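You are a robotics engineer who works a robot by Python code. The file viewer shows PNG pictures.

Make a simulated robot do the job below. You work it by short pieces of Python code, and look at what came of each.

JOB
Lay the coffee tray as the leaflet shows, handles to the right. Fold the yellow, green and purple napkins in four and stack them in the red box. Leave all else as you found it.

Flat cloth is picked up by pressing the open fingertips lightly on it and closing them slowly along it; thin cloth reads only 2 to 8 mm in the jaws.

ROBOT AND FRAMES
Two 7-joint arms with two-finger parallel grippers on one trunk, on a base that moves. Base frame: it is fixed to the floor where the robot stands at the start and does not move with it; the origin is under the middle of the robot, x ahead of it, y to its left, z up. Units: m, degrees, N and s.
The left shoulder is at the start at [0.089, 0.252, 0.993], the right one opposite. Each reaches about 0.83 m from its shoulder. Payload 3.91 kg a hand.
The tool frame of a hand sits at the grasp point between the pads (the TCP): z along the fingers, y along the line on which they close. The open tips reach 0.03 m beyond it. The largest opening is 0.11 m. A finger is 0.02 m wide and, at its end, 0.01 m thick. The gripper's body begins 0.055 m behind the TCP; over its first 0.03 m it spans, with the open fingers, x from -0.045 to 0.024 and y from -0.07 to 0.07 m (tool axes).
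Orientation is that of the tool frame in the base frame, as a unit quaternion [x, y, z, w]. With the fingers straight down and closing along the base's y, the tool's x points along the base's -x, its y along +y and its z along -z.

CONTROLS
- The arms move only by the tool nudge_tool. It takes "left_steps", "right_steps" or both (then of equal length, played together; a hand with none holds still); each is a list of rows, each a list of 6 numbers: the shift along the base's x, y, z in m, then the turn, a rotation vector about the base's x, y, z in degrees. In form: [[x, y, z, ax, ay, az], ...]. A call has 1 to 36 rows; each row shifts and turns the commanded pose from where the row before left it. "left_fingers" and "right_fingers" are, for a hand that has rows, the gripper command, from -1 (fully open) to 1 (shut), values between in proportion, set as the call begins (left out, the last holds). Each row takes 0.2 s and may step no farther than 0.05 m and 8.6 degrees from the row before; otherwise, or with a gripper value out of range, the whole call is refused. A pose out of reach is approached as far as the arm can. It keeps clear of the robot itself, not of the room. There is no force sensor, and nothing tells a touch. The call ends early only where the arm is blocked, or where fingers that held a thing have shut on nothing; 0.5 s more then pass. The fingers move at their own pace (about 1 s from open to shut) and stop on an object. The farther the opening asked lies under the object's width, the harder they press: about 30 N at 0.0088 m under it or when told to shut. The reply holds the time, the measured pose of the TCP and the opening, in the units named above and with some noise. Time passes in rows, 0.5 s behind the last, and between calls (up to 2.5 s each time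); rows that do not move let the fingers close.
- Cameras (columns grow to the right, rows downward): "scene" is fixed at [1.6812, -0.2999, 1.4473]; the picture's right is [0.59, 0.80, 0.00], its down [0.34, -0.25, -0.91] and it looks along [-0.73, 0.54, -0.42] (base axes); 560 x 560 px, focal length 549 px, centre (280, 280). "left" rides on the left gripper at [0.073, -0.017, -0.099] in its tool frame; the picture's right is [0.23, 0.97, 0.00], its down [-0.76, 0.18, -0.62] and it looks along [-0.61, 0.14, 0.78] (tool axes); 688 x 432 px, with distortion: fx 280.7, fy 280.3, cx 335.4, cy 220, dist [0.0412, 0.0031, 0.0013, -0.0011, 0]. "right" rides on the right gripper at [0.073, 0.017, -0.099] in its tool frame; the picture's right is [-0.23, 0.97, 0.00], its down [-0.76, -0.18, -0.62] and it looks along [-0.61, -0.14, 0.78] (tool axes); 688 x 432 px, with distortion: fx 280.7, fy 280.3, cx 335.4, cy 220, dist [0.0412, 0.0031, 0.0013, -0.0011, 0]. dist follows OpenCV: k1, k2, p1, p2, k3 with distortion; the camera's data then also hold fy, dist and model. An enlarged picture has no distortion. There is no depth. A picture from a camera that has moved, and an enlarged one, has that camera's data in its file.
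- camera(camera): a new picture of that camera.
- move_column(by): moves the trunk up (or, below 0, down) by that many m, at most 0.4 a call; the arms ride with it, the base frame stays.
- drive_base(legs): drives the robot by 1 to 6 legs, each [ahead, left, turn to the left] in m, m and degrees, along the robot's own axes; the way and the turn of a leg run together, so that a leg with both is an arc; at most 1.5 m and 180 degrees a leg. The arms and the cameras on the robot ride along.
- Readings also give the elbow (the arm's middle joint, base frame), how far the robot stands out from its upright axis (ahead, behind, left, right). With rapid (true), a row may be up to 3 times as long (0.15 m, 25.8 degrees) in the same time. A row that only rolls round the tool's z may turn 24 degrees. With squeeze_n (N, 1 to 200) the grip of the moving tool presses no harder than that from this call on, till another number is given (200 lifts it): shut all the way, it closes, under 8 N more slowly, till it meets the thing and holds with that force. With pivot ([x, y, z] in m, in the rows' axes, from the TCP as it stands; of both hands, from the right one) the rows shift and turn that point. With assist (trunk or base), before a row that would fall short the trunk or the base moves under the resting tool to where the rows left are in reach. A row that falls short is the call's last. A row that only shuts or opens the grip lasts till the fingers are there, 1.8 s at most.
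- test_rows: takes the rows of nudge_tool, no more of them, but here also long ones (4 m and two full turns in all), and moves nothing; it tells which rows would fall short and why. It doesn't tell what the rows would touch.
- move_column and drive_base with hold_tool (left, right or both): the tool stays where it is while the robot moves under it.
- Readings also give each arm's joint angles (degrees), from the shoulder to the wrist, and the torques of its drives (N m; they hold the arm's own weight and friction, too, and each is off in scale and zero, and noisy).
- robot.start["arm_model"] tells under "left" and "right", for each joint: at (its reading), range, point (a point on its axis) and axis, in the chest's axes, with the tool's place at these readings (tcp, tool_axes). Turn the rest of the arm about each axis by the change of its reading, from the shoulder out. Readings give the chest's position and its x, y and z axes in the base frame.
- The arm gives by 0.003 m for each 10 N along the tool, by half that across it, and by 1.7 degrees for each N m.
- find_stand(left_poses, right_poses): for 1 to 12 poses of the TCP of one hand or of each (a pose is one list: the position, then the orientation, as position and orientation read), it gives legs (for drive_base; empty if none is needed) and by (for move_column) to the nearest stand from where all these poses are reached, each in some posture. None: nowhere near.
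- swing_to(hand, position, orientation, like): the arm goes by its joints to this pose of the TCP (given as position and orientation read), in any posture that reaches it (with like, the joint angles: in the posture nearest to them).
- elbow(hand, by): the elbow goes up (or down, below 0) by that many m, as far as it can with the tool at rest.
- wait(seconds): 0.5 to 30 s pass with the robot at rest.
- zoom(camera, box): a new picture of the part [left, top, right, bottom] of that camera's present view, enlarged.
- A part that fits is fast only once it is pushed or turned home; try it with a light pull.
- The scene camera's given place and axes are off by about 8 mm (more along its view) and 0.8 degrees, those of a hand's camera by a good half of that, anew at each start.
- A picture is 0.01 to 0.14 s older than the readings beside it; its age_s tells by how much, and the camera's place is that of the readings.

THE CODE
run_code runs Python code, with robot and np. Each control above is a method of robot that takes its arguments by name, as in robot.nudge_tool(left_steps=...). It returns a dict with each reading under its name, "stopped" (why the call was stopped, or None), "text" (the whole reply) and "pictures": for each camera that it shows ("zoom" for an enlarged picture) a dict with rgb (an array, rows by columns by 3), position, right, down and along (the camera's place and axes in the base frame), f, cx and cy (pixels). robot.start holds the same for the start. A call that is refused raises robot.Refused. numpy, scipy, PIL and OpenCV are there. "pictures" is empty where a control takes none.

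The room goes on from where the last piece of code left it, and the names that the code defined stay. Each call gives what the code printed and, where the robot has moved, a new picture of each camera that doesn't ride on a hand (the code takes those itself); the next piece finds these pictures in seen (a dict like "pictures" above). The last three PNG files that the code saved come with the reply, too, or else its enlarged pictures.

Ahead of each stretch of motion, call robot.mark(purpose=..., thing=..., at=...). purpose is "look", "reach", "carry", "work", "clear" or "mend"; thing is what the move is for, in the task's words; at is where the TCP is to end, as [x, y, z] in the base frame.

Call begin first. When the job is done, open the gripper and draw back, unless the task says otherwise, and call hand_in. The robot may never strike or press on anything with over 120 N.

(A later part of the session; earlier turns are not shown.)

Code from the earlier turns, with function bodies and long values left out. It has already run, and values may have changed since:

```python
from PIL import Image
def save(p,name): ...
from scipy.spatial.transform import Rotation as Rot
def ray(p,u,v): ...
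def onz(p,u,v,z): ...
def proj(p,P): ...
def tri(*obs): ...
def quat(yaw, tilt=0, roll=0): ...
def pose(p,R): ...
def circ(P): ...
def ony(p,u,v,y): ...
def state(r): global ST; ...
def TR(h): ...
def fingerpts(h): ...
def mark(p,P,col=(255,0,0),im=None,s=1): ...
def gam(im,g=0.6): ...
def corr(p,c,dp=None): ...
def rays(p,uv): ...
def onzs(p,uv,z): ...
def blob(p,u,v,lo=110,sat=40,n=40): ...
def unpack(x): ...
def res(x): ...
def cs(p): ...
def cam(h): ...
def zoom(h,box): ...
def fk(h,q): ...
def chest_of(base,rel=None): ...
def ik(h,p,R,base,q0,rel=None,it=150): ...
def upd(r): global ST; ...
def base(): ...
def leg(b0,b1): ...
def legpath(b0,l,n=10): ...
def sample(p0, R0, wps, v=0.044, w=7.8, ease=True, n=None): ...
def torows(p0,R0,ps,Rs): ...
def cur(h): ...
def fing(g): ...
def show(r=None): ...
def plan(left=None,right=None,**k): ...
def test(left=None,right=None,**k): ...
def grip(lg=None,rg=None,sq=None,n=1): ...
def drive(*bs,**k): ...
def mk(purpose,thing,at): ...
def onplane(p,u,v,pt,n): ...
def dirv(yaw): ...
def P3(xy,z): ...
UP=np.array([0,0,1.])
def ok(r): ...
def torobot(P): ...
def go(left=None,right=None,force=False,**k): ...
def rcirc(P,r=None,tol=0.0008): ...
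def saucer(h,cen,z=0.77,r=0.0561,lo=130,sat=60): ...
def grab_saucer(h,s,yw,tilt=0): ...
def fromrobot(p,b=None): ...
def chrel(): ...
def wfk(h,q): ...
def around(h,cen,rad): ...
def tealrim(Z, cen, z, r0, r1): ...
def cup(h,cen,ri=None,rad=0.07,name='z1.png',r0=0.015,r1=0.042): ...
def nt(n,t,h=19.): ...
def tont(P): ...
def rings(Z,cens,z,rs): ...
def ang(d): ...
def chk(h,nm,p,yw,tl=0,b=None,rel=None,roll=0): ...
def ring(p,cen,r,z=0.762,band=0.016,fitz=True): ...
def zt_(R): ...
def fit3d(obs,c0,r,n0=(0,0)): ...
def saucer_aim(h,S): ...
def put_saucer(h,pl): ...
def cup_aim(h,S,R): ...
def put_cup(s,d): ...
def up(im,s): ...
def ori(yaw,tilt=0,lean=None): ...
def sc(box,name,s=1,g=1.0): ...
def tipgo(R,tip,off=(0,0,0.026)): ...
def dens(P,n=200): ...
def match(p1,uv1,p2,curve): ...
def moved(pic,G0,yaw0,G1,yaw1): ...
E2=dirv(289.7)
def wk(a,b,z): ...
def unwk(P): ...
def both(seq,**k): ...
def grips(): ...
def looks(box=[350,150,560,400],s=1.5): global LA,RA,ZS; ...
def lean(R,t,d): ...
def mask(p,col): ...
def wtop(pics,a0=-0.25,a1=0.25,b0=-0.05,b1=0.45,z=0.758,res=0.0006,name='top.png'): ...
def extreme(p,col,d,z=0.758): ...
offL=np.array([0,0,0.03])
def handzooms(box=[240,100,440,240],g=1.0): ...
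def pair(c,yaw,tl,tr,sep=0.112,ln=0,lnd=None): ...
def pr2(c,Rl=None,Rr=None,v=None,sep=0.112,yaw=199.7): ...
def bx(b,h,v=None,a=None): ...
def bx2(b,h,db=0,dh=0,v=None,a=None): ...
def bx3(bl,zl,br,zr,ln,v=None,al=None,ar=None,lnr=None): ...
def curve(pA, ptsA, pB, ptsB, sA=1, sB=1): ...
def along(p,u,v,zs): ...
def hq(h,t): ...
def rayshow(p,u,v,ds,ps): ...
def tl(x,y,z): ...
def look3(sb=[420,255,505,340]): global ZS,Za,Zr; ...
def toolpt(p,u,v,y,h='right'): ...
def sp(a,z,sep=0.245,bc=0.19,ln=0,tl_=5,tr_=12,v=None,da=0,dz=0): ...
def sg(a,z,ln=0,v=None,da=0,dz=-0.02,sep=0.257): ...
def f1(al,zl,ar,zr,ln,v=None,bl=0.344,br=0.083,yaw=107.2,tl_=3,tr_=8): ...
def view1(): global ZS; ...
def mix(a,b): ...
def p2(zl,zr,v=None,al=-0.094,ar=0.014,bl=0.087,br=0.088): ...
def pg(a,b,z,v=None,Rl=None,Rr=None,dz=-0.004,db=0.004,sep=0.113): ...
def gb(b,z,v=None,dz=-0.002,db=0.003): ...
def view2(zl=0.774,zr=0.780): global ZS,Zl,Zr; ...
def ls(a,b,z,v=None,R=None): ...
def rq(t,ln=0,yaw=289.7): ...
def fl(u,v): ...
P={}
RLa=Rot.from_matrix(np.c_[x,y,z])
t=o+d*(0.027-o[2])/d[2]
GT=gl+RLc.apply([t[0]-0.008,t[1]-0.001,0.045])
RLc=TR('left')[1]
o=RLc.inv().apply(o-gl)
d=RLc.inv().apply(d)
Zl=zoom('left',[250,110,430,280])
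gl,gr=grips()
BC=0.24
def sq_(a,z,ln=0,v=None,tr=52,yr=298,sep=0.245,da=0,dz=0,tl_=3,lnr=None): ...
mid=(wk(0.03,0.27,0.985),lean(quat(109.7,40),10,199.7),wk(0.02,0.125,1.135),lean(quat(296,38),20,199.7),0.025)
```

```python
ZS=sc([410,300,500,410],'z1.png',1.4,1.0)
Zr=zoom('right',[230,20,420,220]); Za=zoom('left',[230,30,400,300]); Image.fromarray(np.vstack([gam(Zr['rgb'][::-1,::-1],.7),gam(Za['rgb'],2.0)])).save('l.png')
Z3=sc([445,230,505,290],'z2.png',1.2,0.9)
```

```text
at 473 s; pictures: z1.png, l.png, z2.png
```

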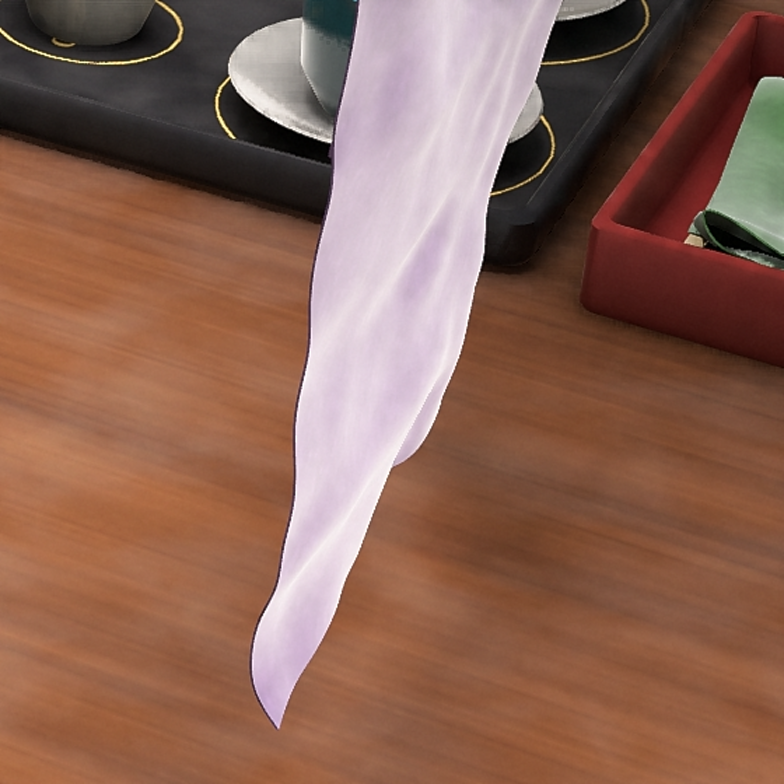

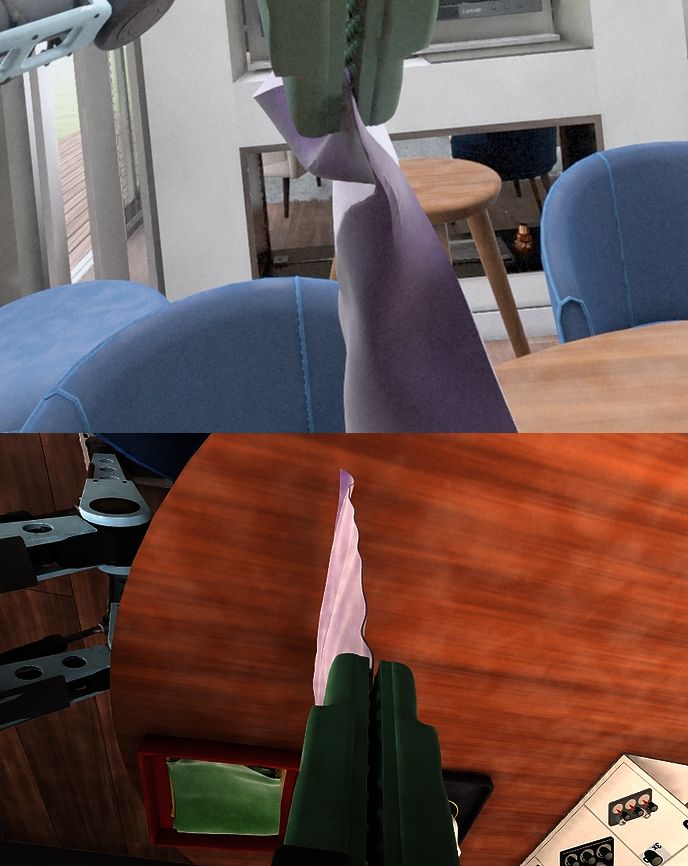

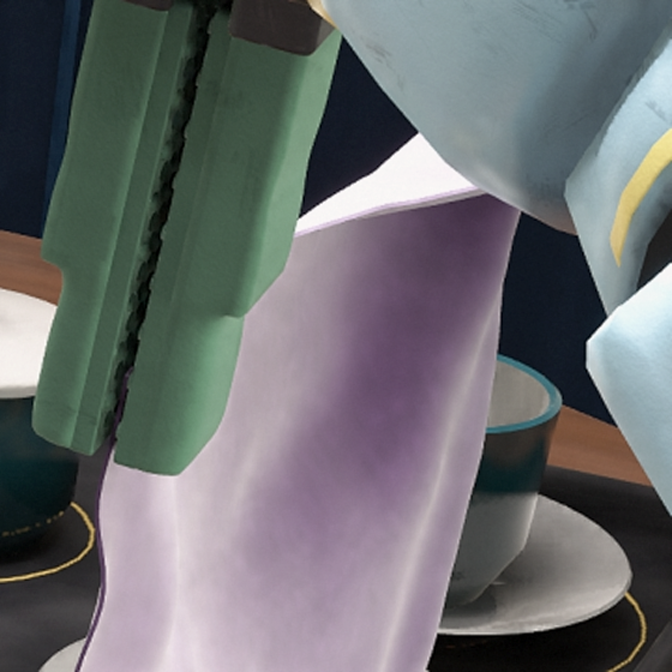

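```python
RA=cam('right'); Image.fromarray(gam(RA['rgb'][::-1,::-1],.7)).save('a.png')
m=mask(RA,'p')
for v in (2,30,60,90,120):
    u=np.nonzero(m[v])[0]; u=u[(u>200)&(u<400)]
    print(v,u.min(),u.max(),[unwk(onplane(RA,u.min(),v,wk(0,b,0),E2)).round(3) for b in (0.11,0.14,0.17)])
for b in (0.11,0.14,0.17,0.2): print(b,[unwk(onplane(ZS,u/1.4+8,v/1.4+6,wk(0,b,0),E2)).round(3) for u,v in [(400,463),(332,157)]])
print(unwk(onplane(ZS,279/1.4+8,728/1.4+6,wk(0,0.365,0),E2)))
```

```text
2 239 310 [array([-0.074,  0.11 ,  0.992]), array([-0.066,  0.14 ,  0.968]), array([-0.058,  0.17 ,  0.945])]
30 250 320 [array([-0.078,  0.11 ,  1.006]), array([-0.071,  0.14 ,  0.985]), array([-0.064,  0.17 ,  0.964])]
60 261 319 [array([-0.082,  0.11 ,  1.021]), array([-0.076,  0.14 ,  1.003]), array([-0.07 ,  0.17 ,  0.985])]
90 273 321 [array([-0.086,  0.11 ,  1.036]), array([-0.081,  0.14 ,  1.021]), array([-0.076,  0.17 ,  1.007])]
120 287 324 [array([-0.092,  0.11 ,  1.051]), array([-0.088,  0.14 ,  1.04 ]), array([-0.084,  0.17 ,  1.029])]
0.11 [array([-0.074,  0.11 ,  0.739]), array([-0.039,  0.11 ,  0.842])]
0.14 [array([-0.081,  0.14 ,  0.758]), array([-0.047,  0.14 ,  0.858])]
0.17 [array([-0.088,  0.17 ,  0.777]), array([-0.055,  0.17 ,  0.875])]
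0.2 [array([-0.095,  0.2  ,  0.796]), array([-0.063,  0.2  ,  0.891])]
[-0.1136  0.365   0.8108]
at 473 s; pictures: a.png
```

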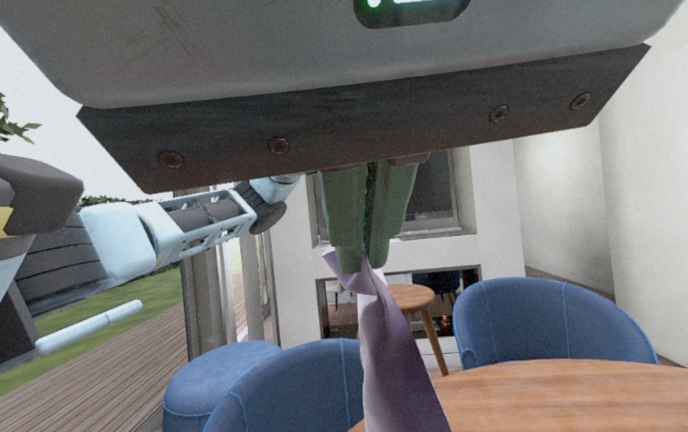

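```python
BC=0.238
def clear(seq):
    out,end,n=plan(**both(seq)); p,R=cur('right'); m=9
    for r in out['right_steps']:
        p=p+np.array(r[:3]); R=Rot.from_rotvec(np.radians(r[3:]))*R
        for loc,rad in [([0.073,0.017,-0.105],0.034),([0.024,0.07,-0.055],0.003),([0.024,-0.07,-0.055],0.003),([0.03,0,-0.16],0.035)]:
            c=unwk(p+R.apply(loc))
            for (a,b,rr,zt) in [(-0.005,-0.062,0.04,0.827),(0.125,-0.055,0.04,0.841)]:
                d=np.hypot(max(0,np.hypot(c[0]-a,c[1]-b)-rr),max(0,c[2]-zt))-rad; m=min(m,d)
            d=np.linalg.norm([max(0,c[0]+0.10),max(0,c[1]-0.012),max(0,c[2]-0.795)])-rad; m=min(m,d)
    return round(m,3)
k=dict(sep=0.252,yr=300)
lay=[sq_(-0.108,1.05,5,0.012,**k),sq_(-0.08,1.022,4,0.012,**k),sq_(-0.04,0.992,2,0.016,**k),sq_(0.01,0.945,0,0.02,tr=50,**k),sq_(0.055,0.893,0,0.02,tr=48,**k),sq_(0.078,0.868,0,0.018,tr=45,**k)]
ret=[sq_(0.025,0.858,8,tr=42,**k),sq_(-0.025,0.835,15,tr=38,**k),sq_(-0.068,0.802,24,tr=36,**k),sq_(-0.10,0.775,30,tr=35,lnr=22,**k)]
test(**both(lay)); print(clear(lay)); test(**both([lay[2],lay[-1]]+ret)); print(clear(lay+ret))
```

```text
19 rows: every row is in reach
0.037
23 rows: every row is in reach
0.013
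at 473 s; pictures: scene
```

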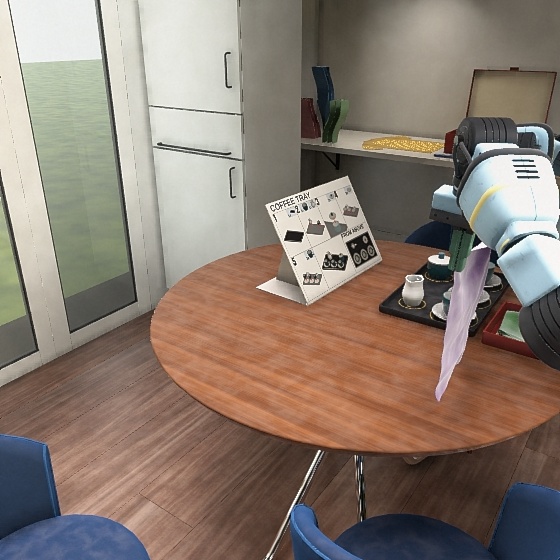

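```python
mk('work','fold the purple napkin in half',wk(0.078,BC,0.895))
go(**both(lay))
LA=cam('left'); wtop([LA],a0=-0.2,a1=0.12,b0=0.0,b1=0.45,z=0.756,res=0.0005)
Image.fromarray(gam(LA['rgb'],1.3)).save('l.png')
ZS=sc([340,290,500,440],'z1.png',1.6,1.1)
```

```text
t 477.2 stopped None base [1.4276, 0.9118, -160.3] chest [1.3726, 0.8949, 1.089]
  left [0.9907, 0.375, 0.8984] yaw -250.4 tilt 3.1 gap 0.0018 q [118.2, 51.3, -83.5, 79.9, 89.9, -92.0, -61.2] elb [1.3029, 0.347, 1.07]
  right [0.8943, 0.6328, 0.8896] yaw -60.0 tilt 45.4 gap 0.0019 q [112.7, 7.5, -84.6, 59.1, -61.7, 61.8, 120.6] elb [0.956, 1.0301, 1.0317]
at 477 s; pictures: scene, top.png, l.png, z1.png
```

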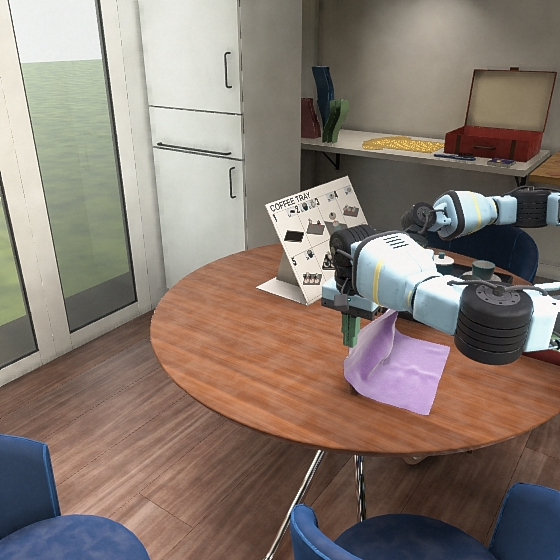

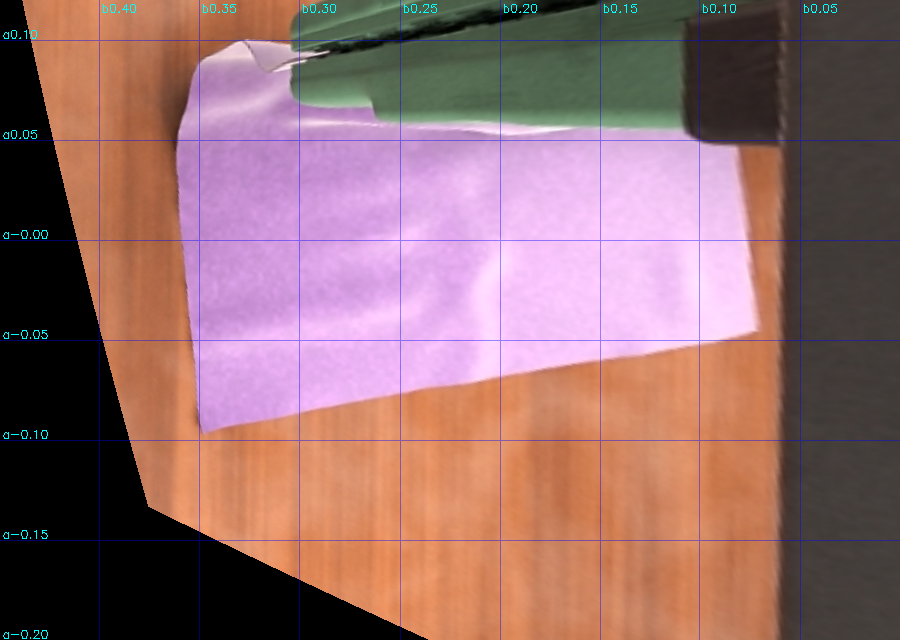

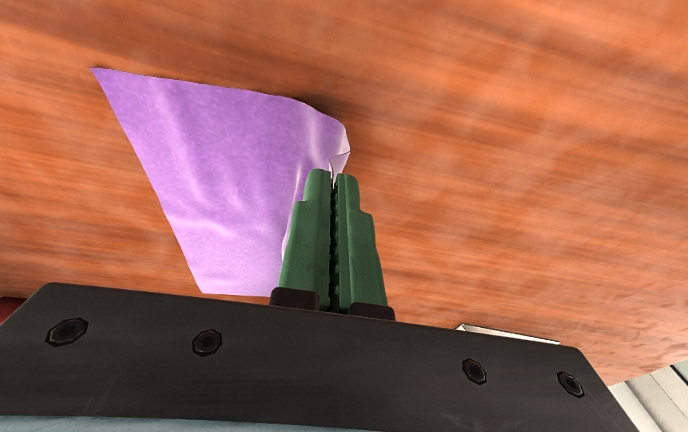

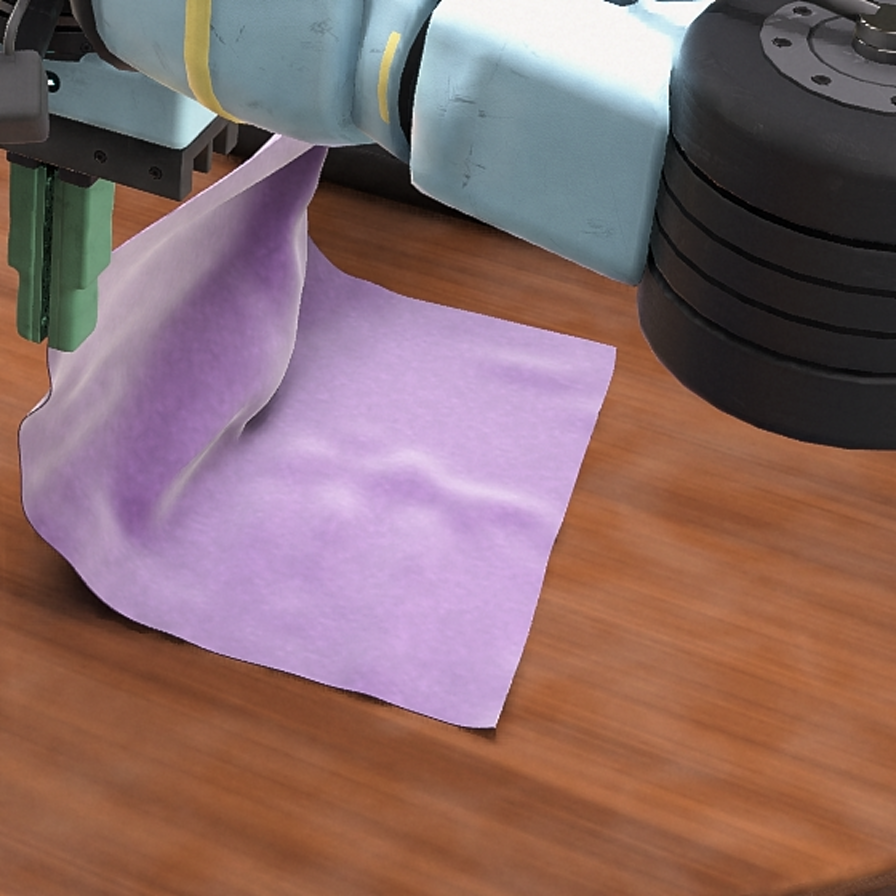

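```python
def f2(L,R_,ln,tr,lnr=None,v=None,yl=116,yr=300):
    s=(wk(*L),lean(quat(yl,3),ln,207),wk(*R_),lean(quat(yr,tr),ln if lnr is None else lnr,207)); return s+((v,) if v else ())
for trs,lr,yr in [((40,34,28,24),(8,15,22,28),300),((40,32,24,20),(8,15,22,28),300),((40,34,28,24),(10,22,32,38),298),((40,34,28,24),(10,22,32,38),290)]:
    ret=[f2((0.035,0.358,0.858),(0.055,0.114,0.856),8,trs[0],lr[0],0.02,yr=yr),f2((-0.01,0.352,0.835),(0.02,0.11,0.836),18,trs[1],lr[1],0.02,yr=yr),f2((-0.045,0.347,0.802),(-0.008,0.107,0.806),28,trs[2],lr[2],0.015,yr=yr),f2((-0.062,0.345,0.775),(-0.022,0.106,0.783),35,trs[3],lr[3],0.012,yr=yr)]
    last=f2((-0.078,0.343,0.767),(-0.038,0.105,0.774),35,trs[3],lr[3],yr=yr)
    print(trs,lr,yr,clear(ret+[last]),end=' '); test(**both(ret+[last]))
```

```text
(40, 34, 28, 24) (8, 15, 22, 28) 300 0.009 14 rows: every row is in reach
(40, 32, 24, 20) (8, 15, 22, 28) 300 0.02 14 rows: every row is in reach
(40, 34, 28, 24) (10, 22, 32, 38) 298 0.008 14 rows: every row is in reach
(40, 34, 28, 24) (10, 22, 32, 38) 290 -0.001 14 rows: every row is in reach
at 477 s; pictures: scene
```

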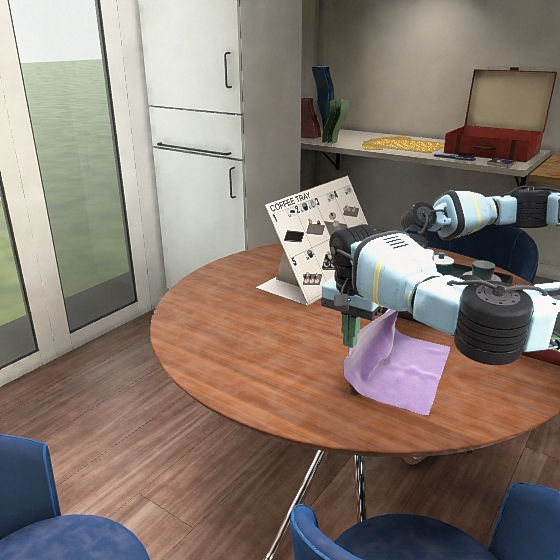

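```python
trs,lr,yr=(40,32,25,21),(8,15,22,28),300
ret=[f2((0.035,0.358,0.858),(0.055,0.114,0.856),8,trs[0],lr[0],0.02,yr=yr),f2((-0.01,0.352,0.835),(0.02,0.11,0.836),18,trs[1],lr[1],0.02,yr=yr),f2((-0.045,0.347,0.802),(-0.006,0.107,0.806),28,trs[2],lr[2],0.015,yr=yr),f2((-0.060,0.345,0.775),(-0.018,0.106,0.783),35,trs[3],lr[3],0.012,yr=yr)]
mk('work','fold the purple napkin in half',wk(-0.05,0.225,0.80))
go(**both(ret))
def view3():
    global LA,RA,ZS
    LA=cam('left');RA=cam('right')
    wtop([LA],a0=-0.13,a1=0.13,b0=0.15,b1=0.40,z=0.756,res=0.0005,name='a.png');wtop([RA],a0=-0.13,a1=0.13,b0=0.02,b1=0.27,z=0.760,res=0.0005,name='b.png')
    Image.fromarray(np.hstack([np.array(Image.open('a.png')),np.array(Image.open('b.png'))])).save('top.png')
    Image.fromarray(np.vstack([gam(LA['rgb'],1.3),RA['rgb']])).save('l.png')
    ZS=sc([340,300,480,430],'z1.png',1.6,1.1)
view3()
```

```text
t 481.0 stopped None base [1.4276, 0.9118, -160.3] chest [1.3727, 0.8948, 1.0892]
  left [1.1295, 0.446, 0.8003] yaw -244.4 tilt 35.0 gap 0.0018 q [98.3, 80.5, -93.2, 136.4, 33.5, -61.7, -12.5] elb [1.4761, 0.321, 1.044]
  right [0.9992, 0.6671, 0.8087] yaw -59.7 tilt 33.5 gap 0.0019 q [106.4, 12.4, -93.6, 103.0, -130.7, 63.5, 172.3] elb [0.957, 1.0601, 0.992]
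at 481 s; pictures: scene, top.png, l.png, z1.png
```

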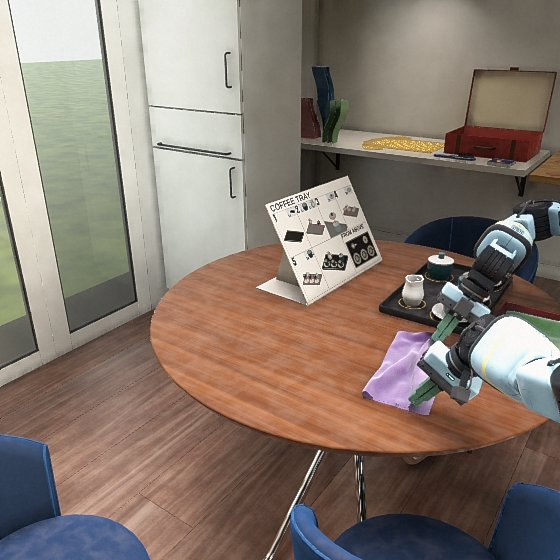

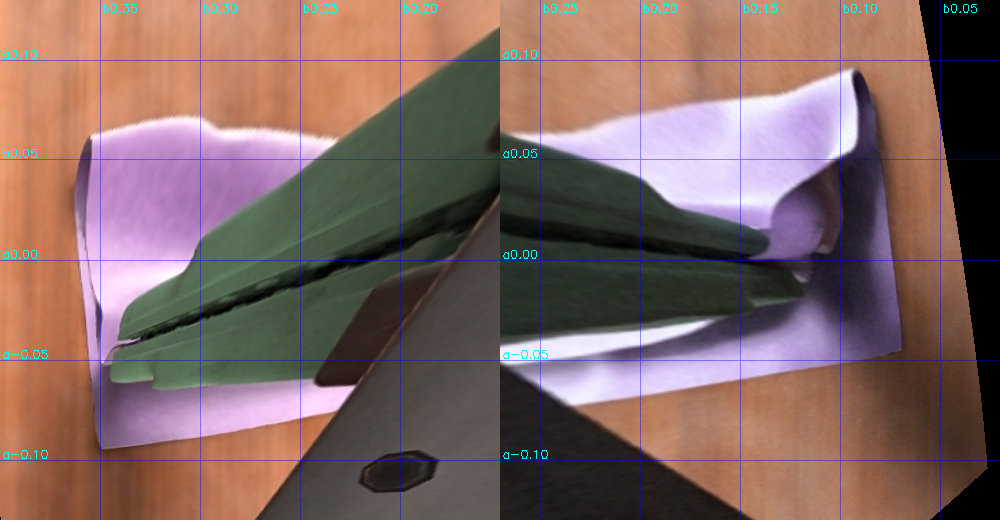

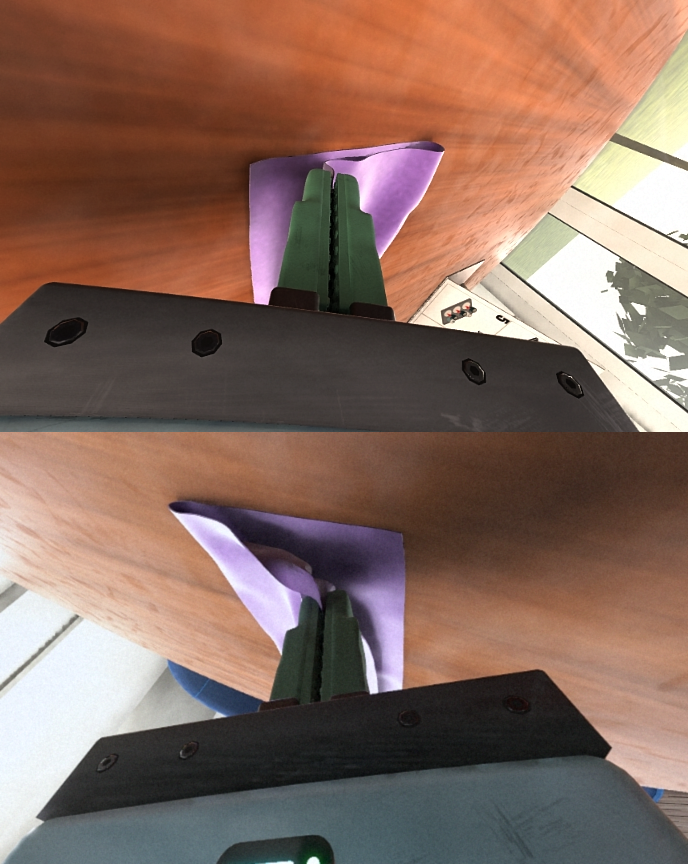

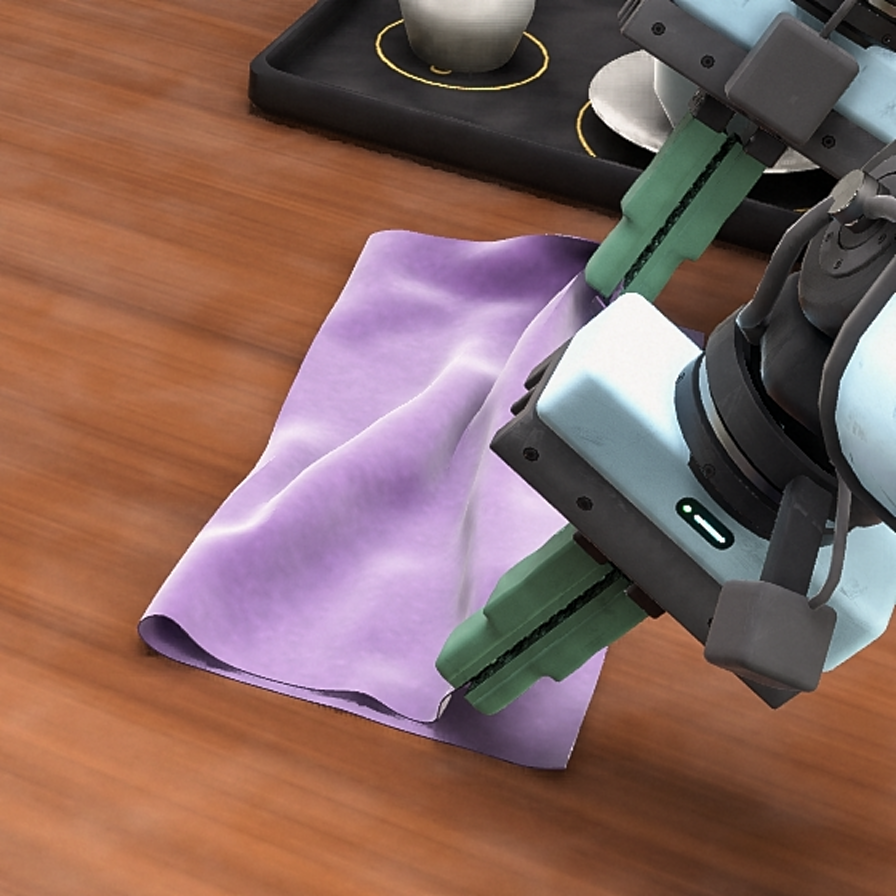

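```python
Zr=zoom('right',[160,50,430,230]); Image.fromarray(up(gam(Zr['rgb'][::-1,::-1],.65),1.5)).save('a.png')
print(unwk(onz(LA,444,149,0.760)),unwk(onz(LA,250,163,0.7565)))
print(unwk(onz(RA,169,507-432,0.764)),unwk(onz(RA,404,535-432,0.7585)))
A=onz(ZS,139/1.6,632/1.6,0.761);B=onz(ZS,567/1.6,768/1.6,0.757); print(np.linalg.norm(A-B))
print([unwk(g) for g in grips()])
```

```text
[0.0529 0.3583 0.76  ] [-0.0946  0.3499  0.7565]
[0.0885 0.0874 0.764 ] [-0.0457  0.0709  0.7585]
0.1397297311270799
[array([-0.0604,  0.346 ,  0.7757]), array([-0.0183,  0.1055,  0.7837])]
at 481 s; pictures: a.png
```

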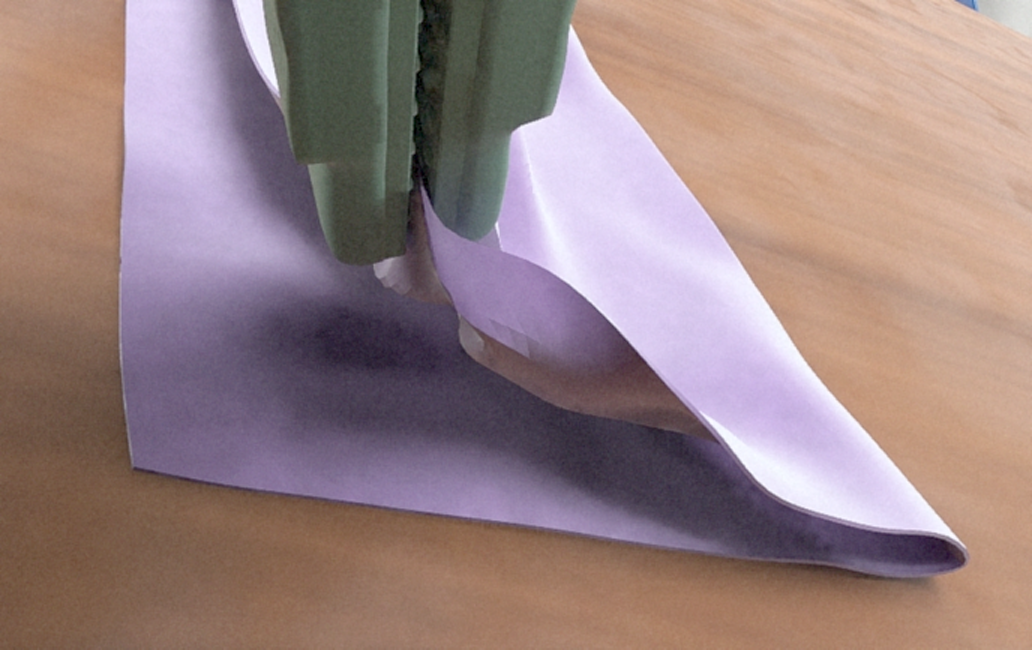

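```python
a1=[f2((-0.075,0.344,0.768),(-0.028,0.097,0.776),36,20,26,0.006,yr=307)]
a2=[mix(f2((-0.088,0.342,0.776),(0,0,0),32,18),f2((0,0,0),(-0.040,0.088,0.786),0,16,22,0.008,yr=308)),mix(f2((-0.095,0.34,0.80),(0,0,0),22,18),f2((0,0,0),(-0.05,0.08,0.815),0,10,14,0.015,yr=312)),f2((-0.085,0.32,0.845),(-0.04,0.075,0.86),8,0,4,0.03,yl=128,yr=335)]
print(clear(a1+a2)); r=test(**both(a1+a2))
if ok(r):
    mk('work','fold the purple napkin in half',wk(-0.055,0.22,0.795))
    go(**both(a1),quiet=True)
    mk('clear','purple napkin',wk(-0.06,0.2,0.88))
    grip(lg=0.013,rg=0.016)
    go(**both(a2))
    view3()
```

```text
0.013
11 rows: every row is in reach
gaps 0.0126 0.0158 None
t 485.3 stopped None base [1.4276, 0.9119, -160.3] chest [1.3726, 0.8949, 1.0889]
  left [1.1334, 0.4727, 0.8754] yaw -231.8 tilt 9.3 gap 0.0126 q [110.6, 73.4, -81.2, 129.6, 80.3, -84.2, -15.4] elb [1.428, 0.3179, 1.06]
  right [1.0054, 0.6902, 0.8908] yaw -25.0 tilt 4.0 gap 0.0158 q [116.6, 2.1, -84.3, 88.5, -98.8, 94.5, 130.2] elb [0.9651, 0.9991, 1.0539]
at 485 s; pictures: scene, top.png, l.png, z1.png
```

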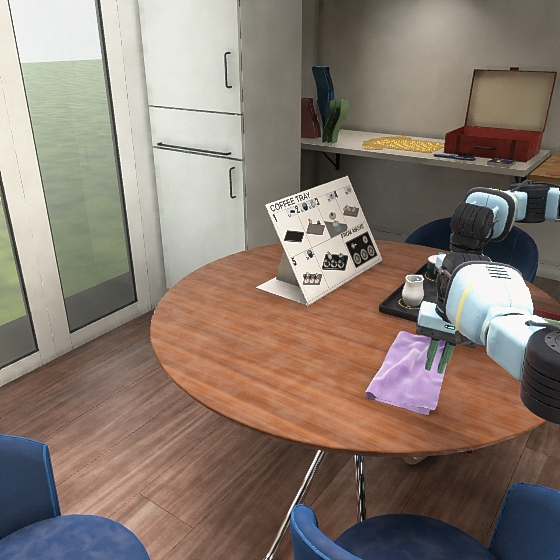

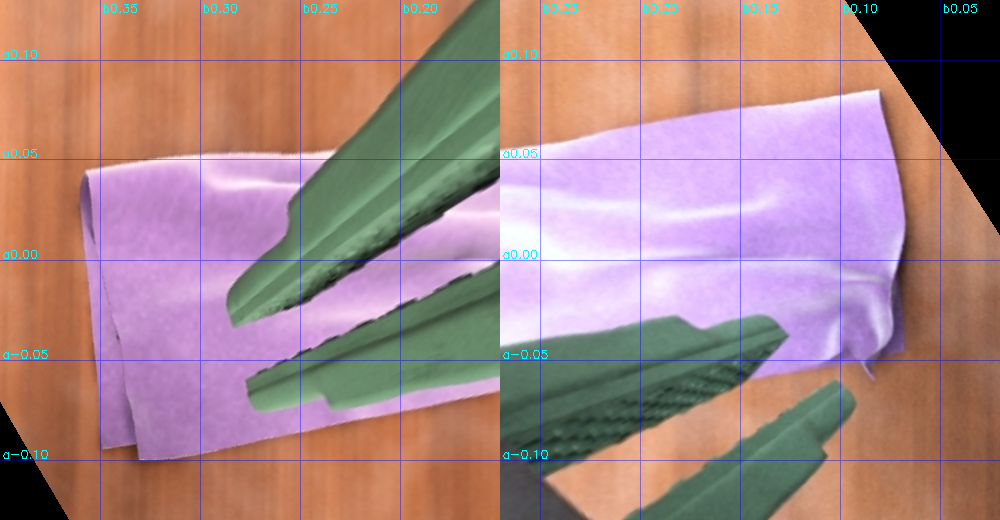

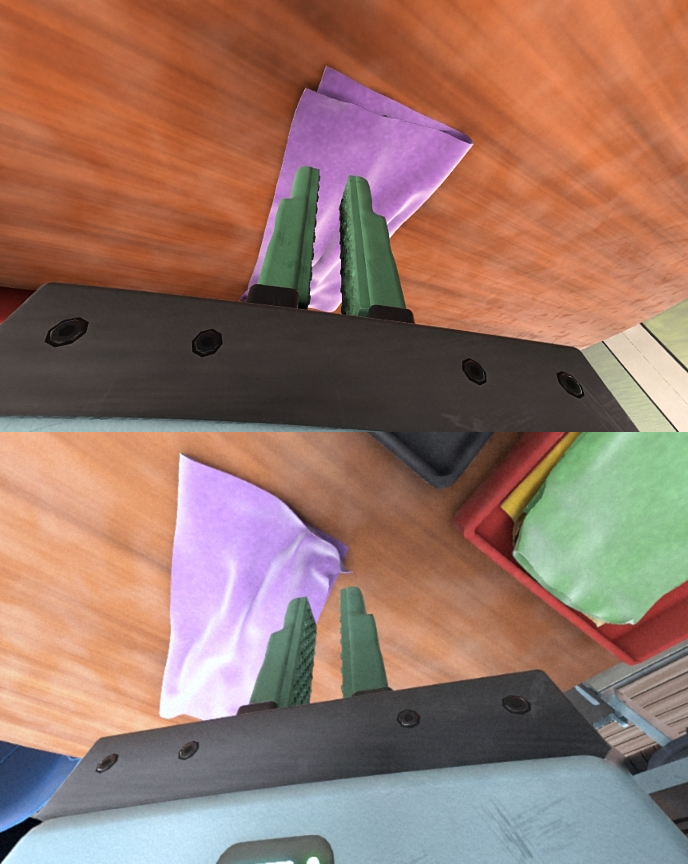

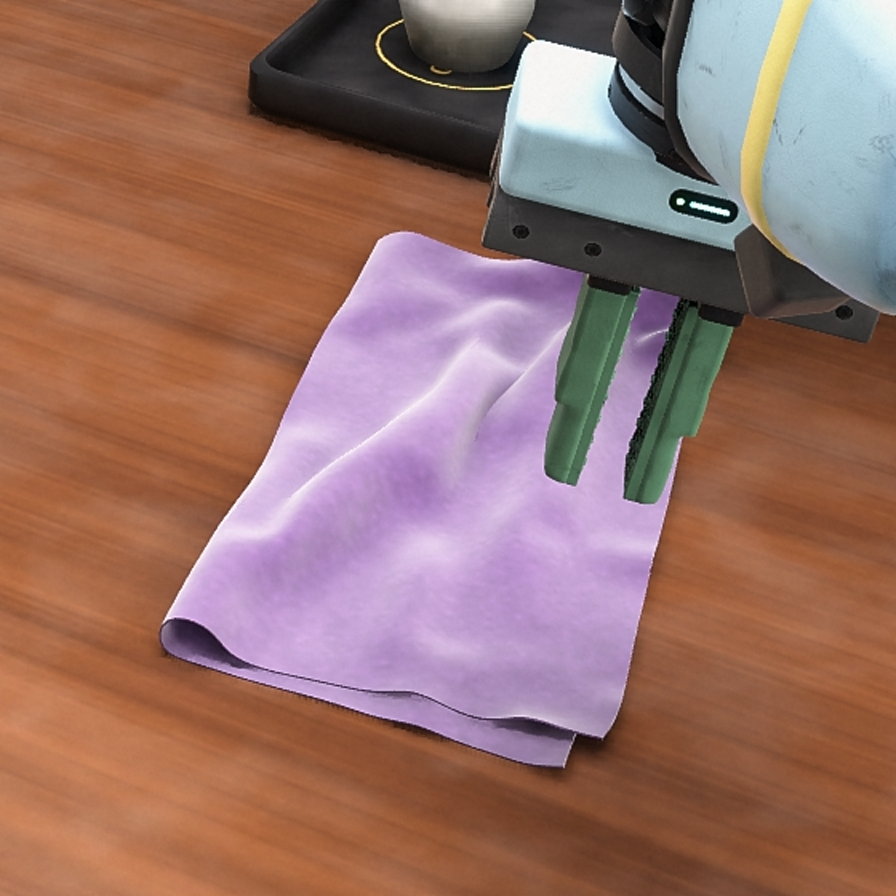

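```python
YW=27.0
RN=quat(YW,-2); LF=quat(YW,19)
def pm(c,Rl=None,Rr=None,v=None,yaw=207,sep=0.11,dz=0.0,db=0.0):
    d=dirv(yaw); s=(np.array(c)+d*sep/2+dz*UP+db*E2,LF if Rl is None else Rl,np.array(c)-d*sep/2,RN if Rr is None else Rr); return s+((v,) if v else ())
mid=(wk(0.02,0.22,0.85),quat(75,14),wk(-0.04,0.08,0.835),quat(5,0))
print('pinch',end=' '); test(**both([mid,pm(wk(0.018,0.10,0.80)),pm(wk(0.018,0.097,0.757))]))
for tl_,tr_ in [(15,-8),(10,-13),(5,-18)]:
    Lb=quat(18.7,tl_);Rb=quat(18.7,tr_)
    seq=[pm(wk(0.018,0.10,0.80)),pm(wk(-0.03,0.12,0.92),Lb,Rb,yaw=203),pm(wk(-0.08,0.10,1.08),Lb,Rb,yaw=198.7),pm(wk(-0.08,0.05,1.05),Lb,Rb,yaw=198.7),pm(wk(-0.08,-0.10,0.89),Lb,Rb,yaw=198.7),pm(wk(-0.08,0.03,0.80),lean(Lb,35,108.7),lean(Rb,22,108.7),yaw=198.7)]
    print(tl_,tr_,end=' '); test(**both([mid]+seq),v=0.05,w=8.5)
```

```text
pinch 16 rows: every row is in reach
15 -8 32 rows: every row is in reach
10 -13 32 rows: every row is in reach
5 -18 32 rows: every row is in reach
at 485 s; pictures: scene
```

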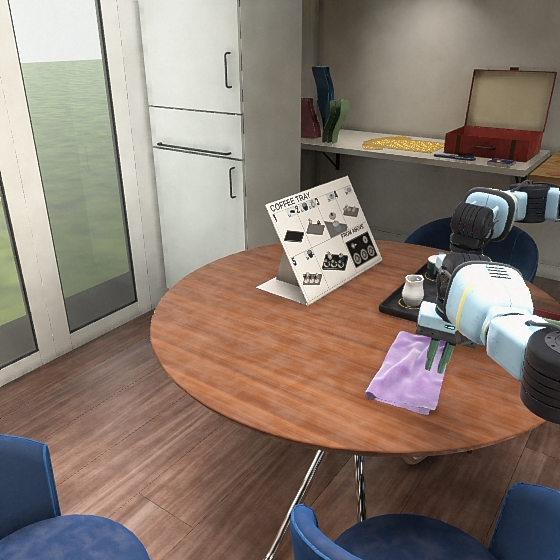

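```python
ZrA=zoom('right',[270,60,400,170]); Image.fromarray(up(gam(ZrA['rgb'],1.0),1.3)).save('b.png')
def p3(L,R_,v=None,Rl=None,Rr=None):
    s=(wk(*L),LF if Rl is None else Rl,wk(*R_),RN if Rr is None else Rr); return s+((v,) if v else ())
mk('reach','purple napkin, end of the folded strip',wk(0.018,0.097,0.79))
go(**both([mid,p3((0.072,0.11,0.81),(-0.036,0.084,0.812),0.03),p3((0.070,0.097,0.783),(-0.036,0.084,0.795),0.015)]),lg=0.030,rg=0.032)
Za=zoom('left',[220,60,460,240]); Zr=zoom('right',[200,40,440,240]); Image.fromarray(np.vstack([gam(Za['rgb'],1.1),gam(Zr['rgb'],.9)])).save('l.png')
ZS=sc([380,295,470,385],'z1.png',1.4,1.0)
```

```text
t 489.2 stopped None base [1.4276, 0.9118, -160.3] chest [1.3726, 0.8948, 1.0891]
  left [0.899, 0.6255, 0.8115] yaw 27.1 tilt 19.1 gap 0.0298 q [111.1, 9.6, -86.2, 49.6, 95.1, -98.1, -131.9] elb [1.1401, 0.518, 1.0221]
  right [1.0035, 0.6795, 0.8249] yaw 27.0 tilt 1.8 gap 0.0318 q [112.3, -0.2, -90.3, 82.5, -100.6, 88.2, 75.3] elb [0.9732, 0.9878, 1.0269]
at 489 s; pictures: scene, b.png, l.png, z1.png
```

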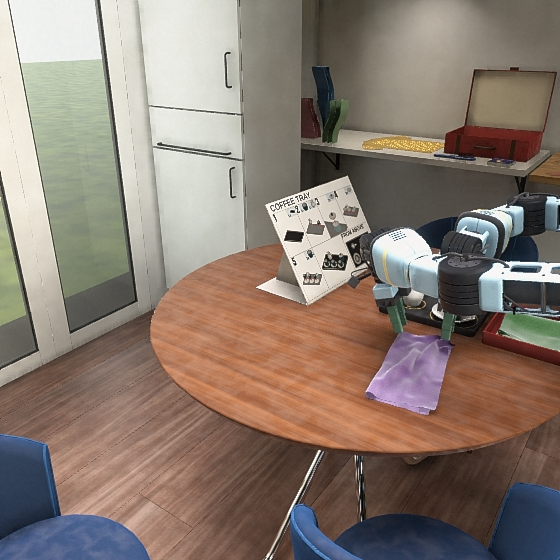

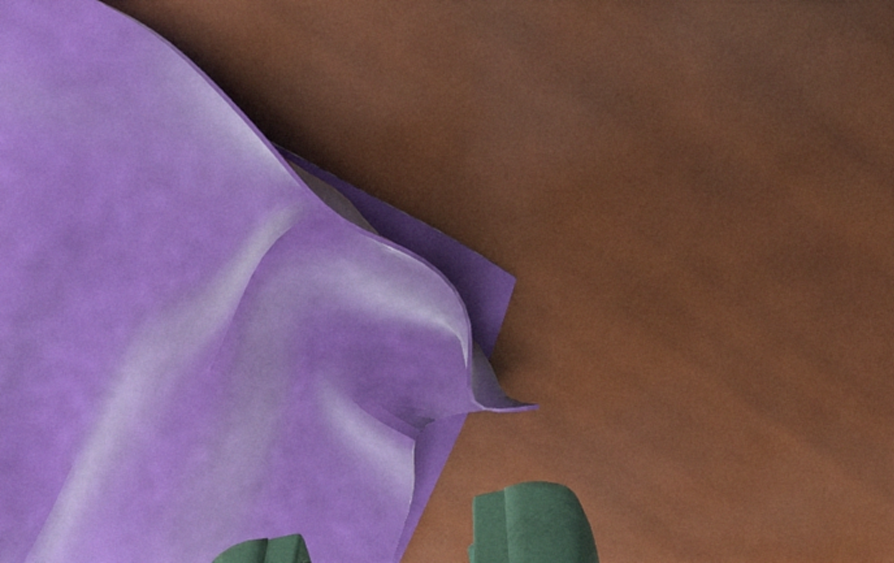

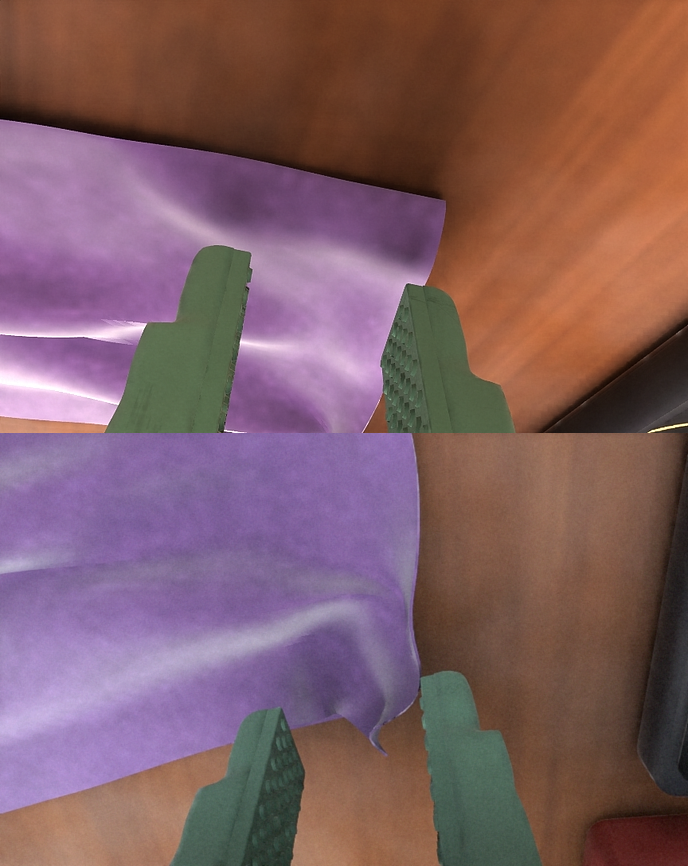

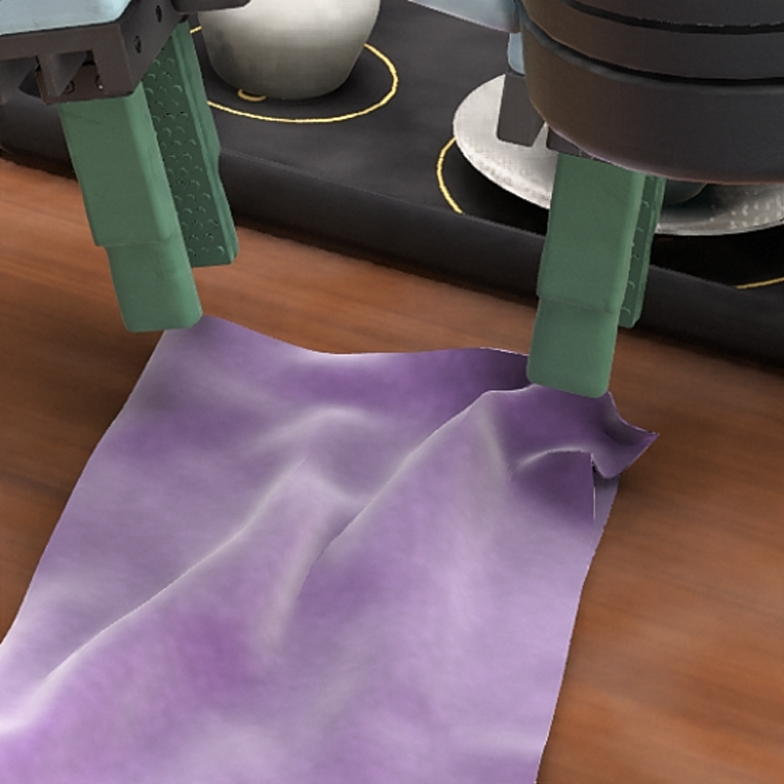

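```python
print('left: spine corner',unwk(onz(Za,445,200,0.762)),'edge',unwk(onz(Za,425,285,0.763)),unwk(onz(Za,365,430,0.760)),'spine',unwk(onz(Za,250,160,0.761)))
print('right: lower corner',unwk(onz(ZrA,515/1.3,279/1.3,0.758)),'lower edge',unwk(onz(ZrA,290/1.3,150/1.3,0.758)),'open edge',unwk(onz(ZrA,398/1.3,562/1.3,0.758)))
X,e=tri((ZrA,537/1.3,407/1.3),(Zr,387,754-433)); print('top corner',unwk(X),e)
X,e=tri((ZrA,415/1.3,440/1.3),(Zr,335,714-433)); print('top pleat',unwk(X),e)
curve(ZrA,[(465,330),(420,258),(330,205),(240,105)],Zr,[(385,722-433),(410,705-433),(420,680-433),(413,620-433),(419,550-433),(418,480-433),(412,0)],1.3,1)
print([unwk(g) for g in grips()])
```

```text
left: spine corner [0.0877 0.0784 0.762 ] edge [0.0631 0.071  0.763 ] [-0.0149  0.0552  0.76  ] spine [0.0808 0.1185 0.761 ]
right: lower corner [-0.046   0.0685  0.758 ] lower edge [-0.0069  0.0713  0.758 ] open edge [-0.056   0.1213  0.758 ]
top corner [-0.0572  0.0782  0.7741] [0.00032003261223566, 0.00032003261223548105]
top pleat [-0.0435  0.0921  0.7749] [0.0013451303714227154, 0.0013451303714224817]
(465, 330) [-0.041   0.0729  0.7798] 0.0
(420, 258) [-0.03    0.0674  0.781 ] 0.0
(330, 205) [-0.0157  0.0679  0.782 ] 0.0
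(240, 105) [0.0012 0.0653 0.7751] 0.0
[array([0.0691, 0.0975, 0.7832]), array([-0.0368,  0.0832,  0.7949])]
at 489 s; pictures: none, as the robot has not moved
```

```python
LF2=lean(LF,3,297);RN2=lean(quat(27,-1),2.5,297); kk=dict(Rl=LF2,Rr=RN2)
mk('reach','purple napkin, end of the folded strip',wk(0.018,0.085,0.785))
go(**both([p3((0.069,0.085,0.776),(-0.035,0.076,0.788),0.007,**kk),p3((0.069,0.084,0.7562),(-0.035,0.076,0.7558),0.007,**kk)]),lg=0.030,rg=0.026,quiet=True)
print([unwk(g) for g in grips()])
def hz():
    global Za,Zr,ZS
    Za=zoom('left',[240,100,440,250]); Zr=zoom('right',[220,90,420,250]); Image.fromarray(np.vstack([gam(Za['rgb'],1.0),gam(Zr['rgb'],.8)])).save('l.png')
    ZS=sc([380,295,470,385],'z1.png',1.4,1.0)
hz()
```

```text
[array([0.0675, 0.0848, 0.7568]), array([-0.0355,  0.0753,  0.7581])]
at 491 s; pictures: scene, l.png, z1.png
```

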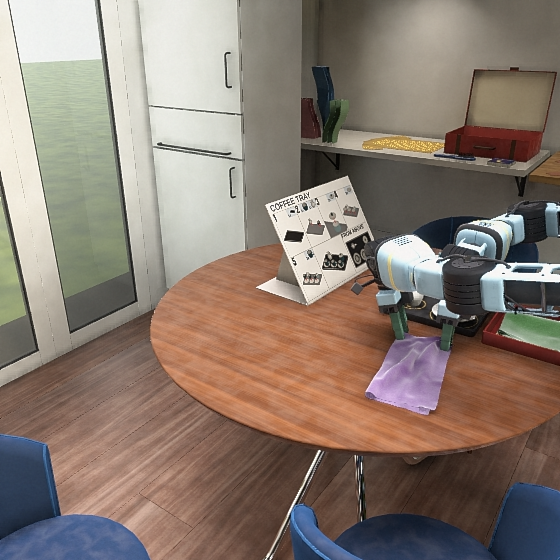

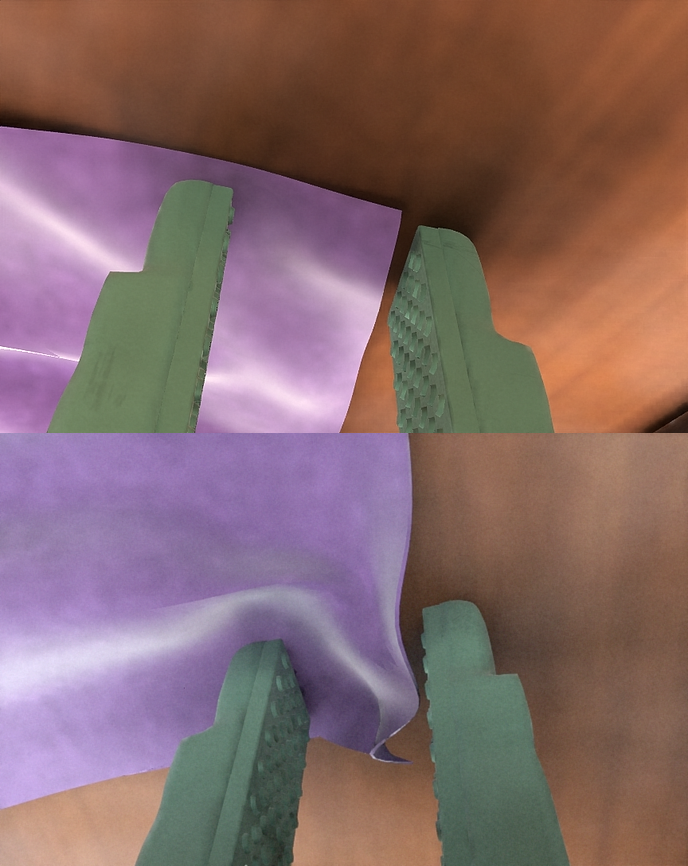

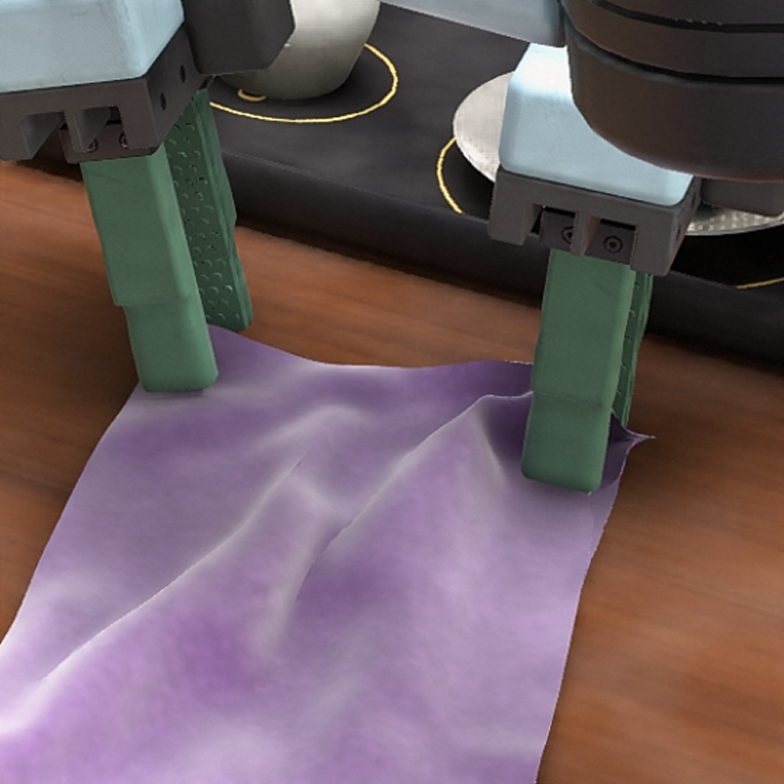

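```python
RN2=lean(quat(27,-1),4,297); kk=dict(Rl=LF2,Rr=RN2)
go(**both([p3((0.0685,0.085,0.7555),(-0.0355,0.0825,0.7558),0.004,**kk)]),rg=0.034,quiet=True)
print([unwk(g) for g in grips()])
hz()
Zl=around('left',wk(-0.035,0.075,0.765),0.04); Image.fromarray(gam(Zl['rgb'][::-1,::-1],.7)).save('a.png')
```

```text
[array([0.0673, 0.0856, 0.7564]), array([-0.0357,  0.0784,  0.7583])]
at 492 s; pictures: scene, l.png, z1.png, a.png
```

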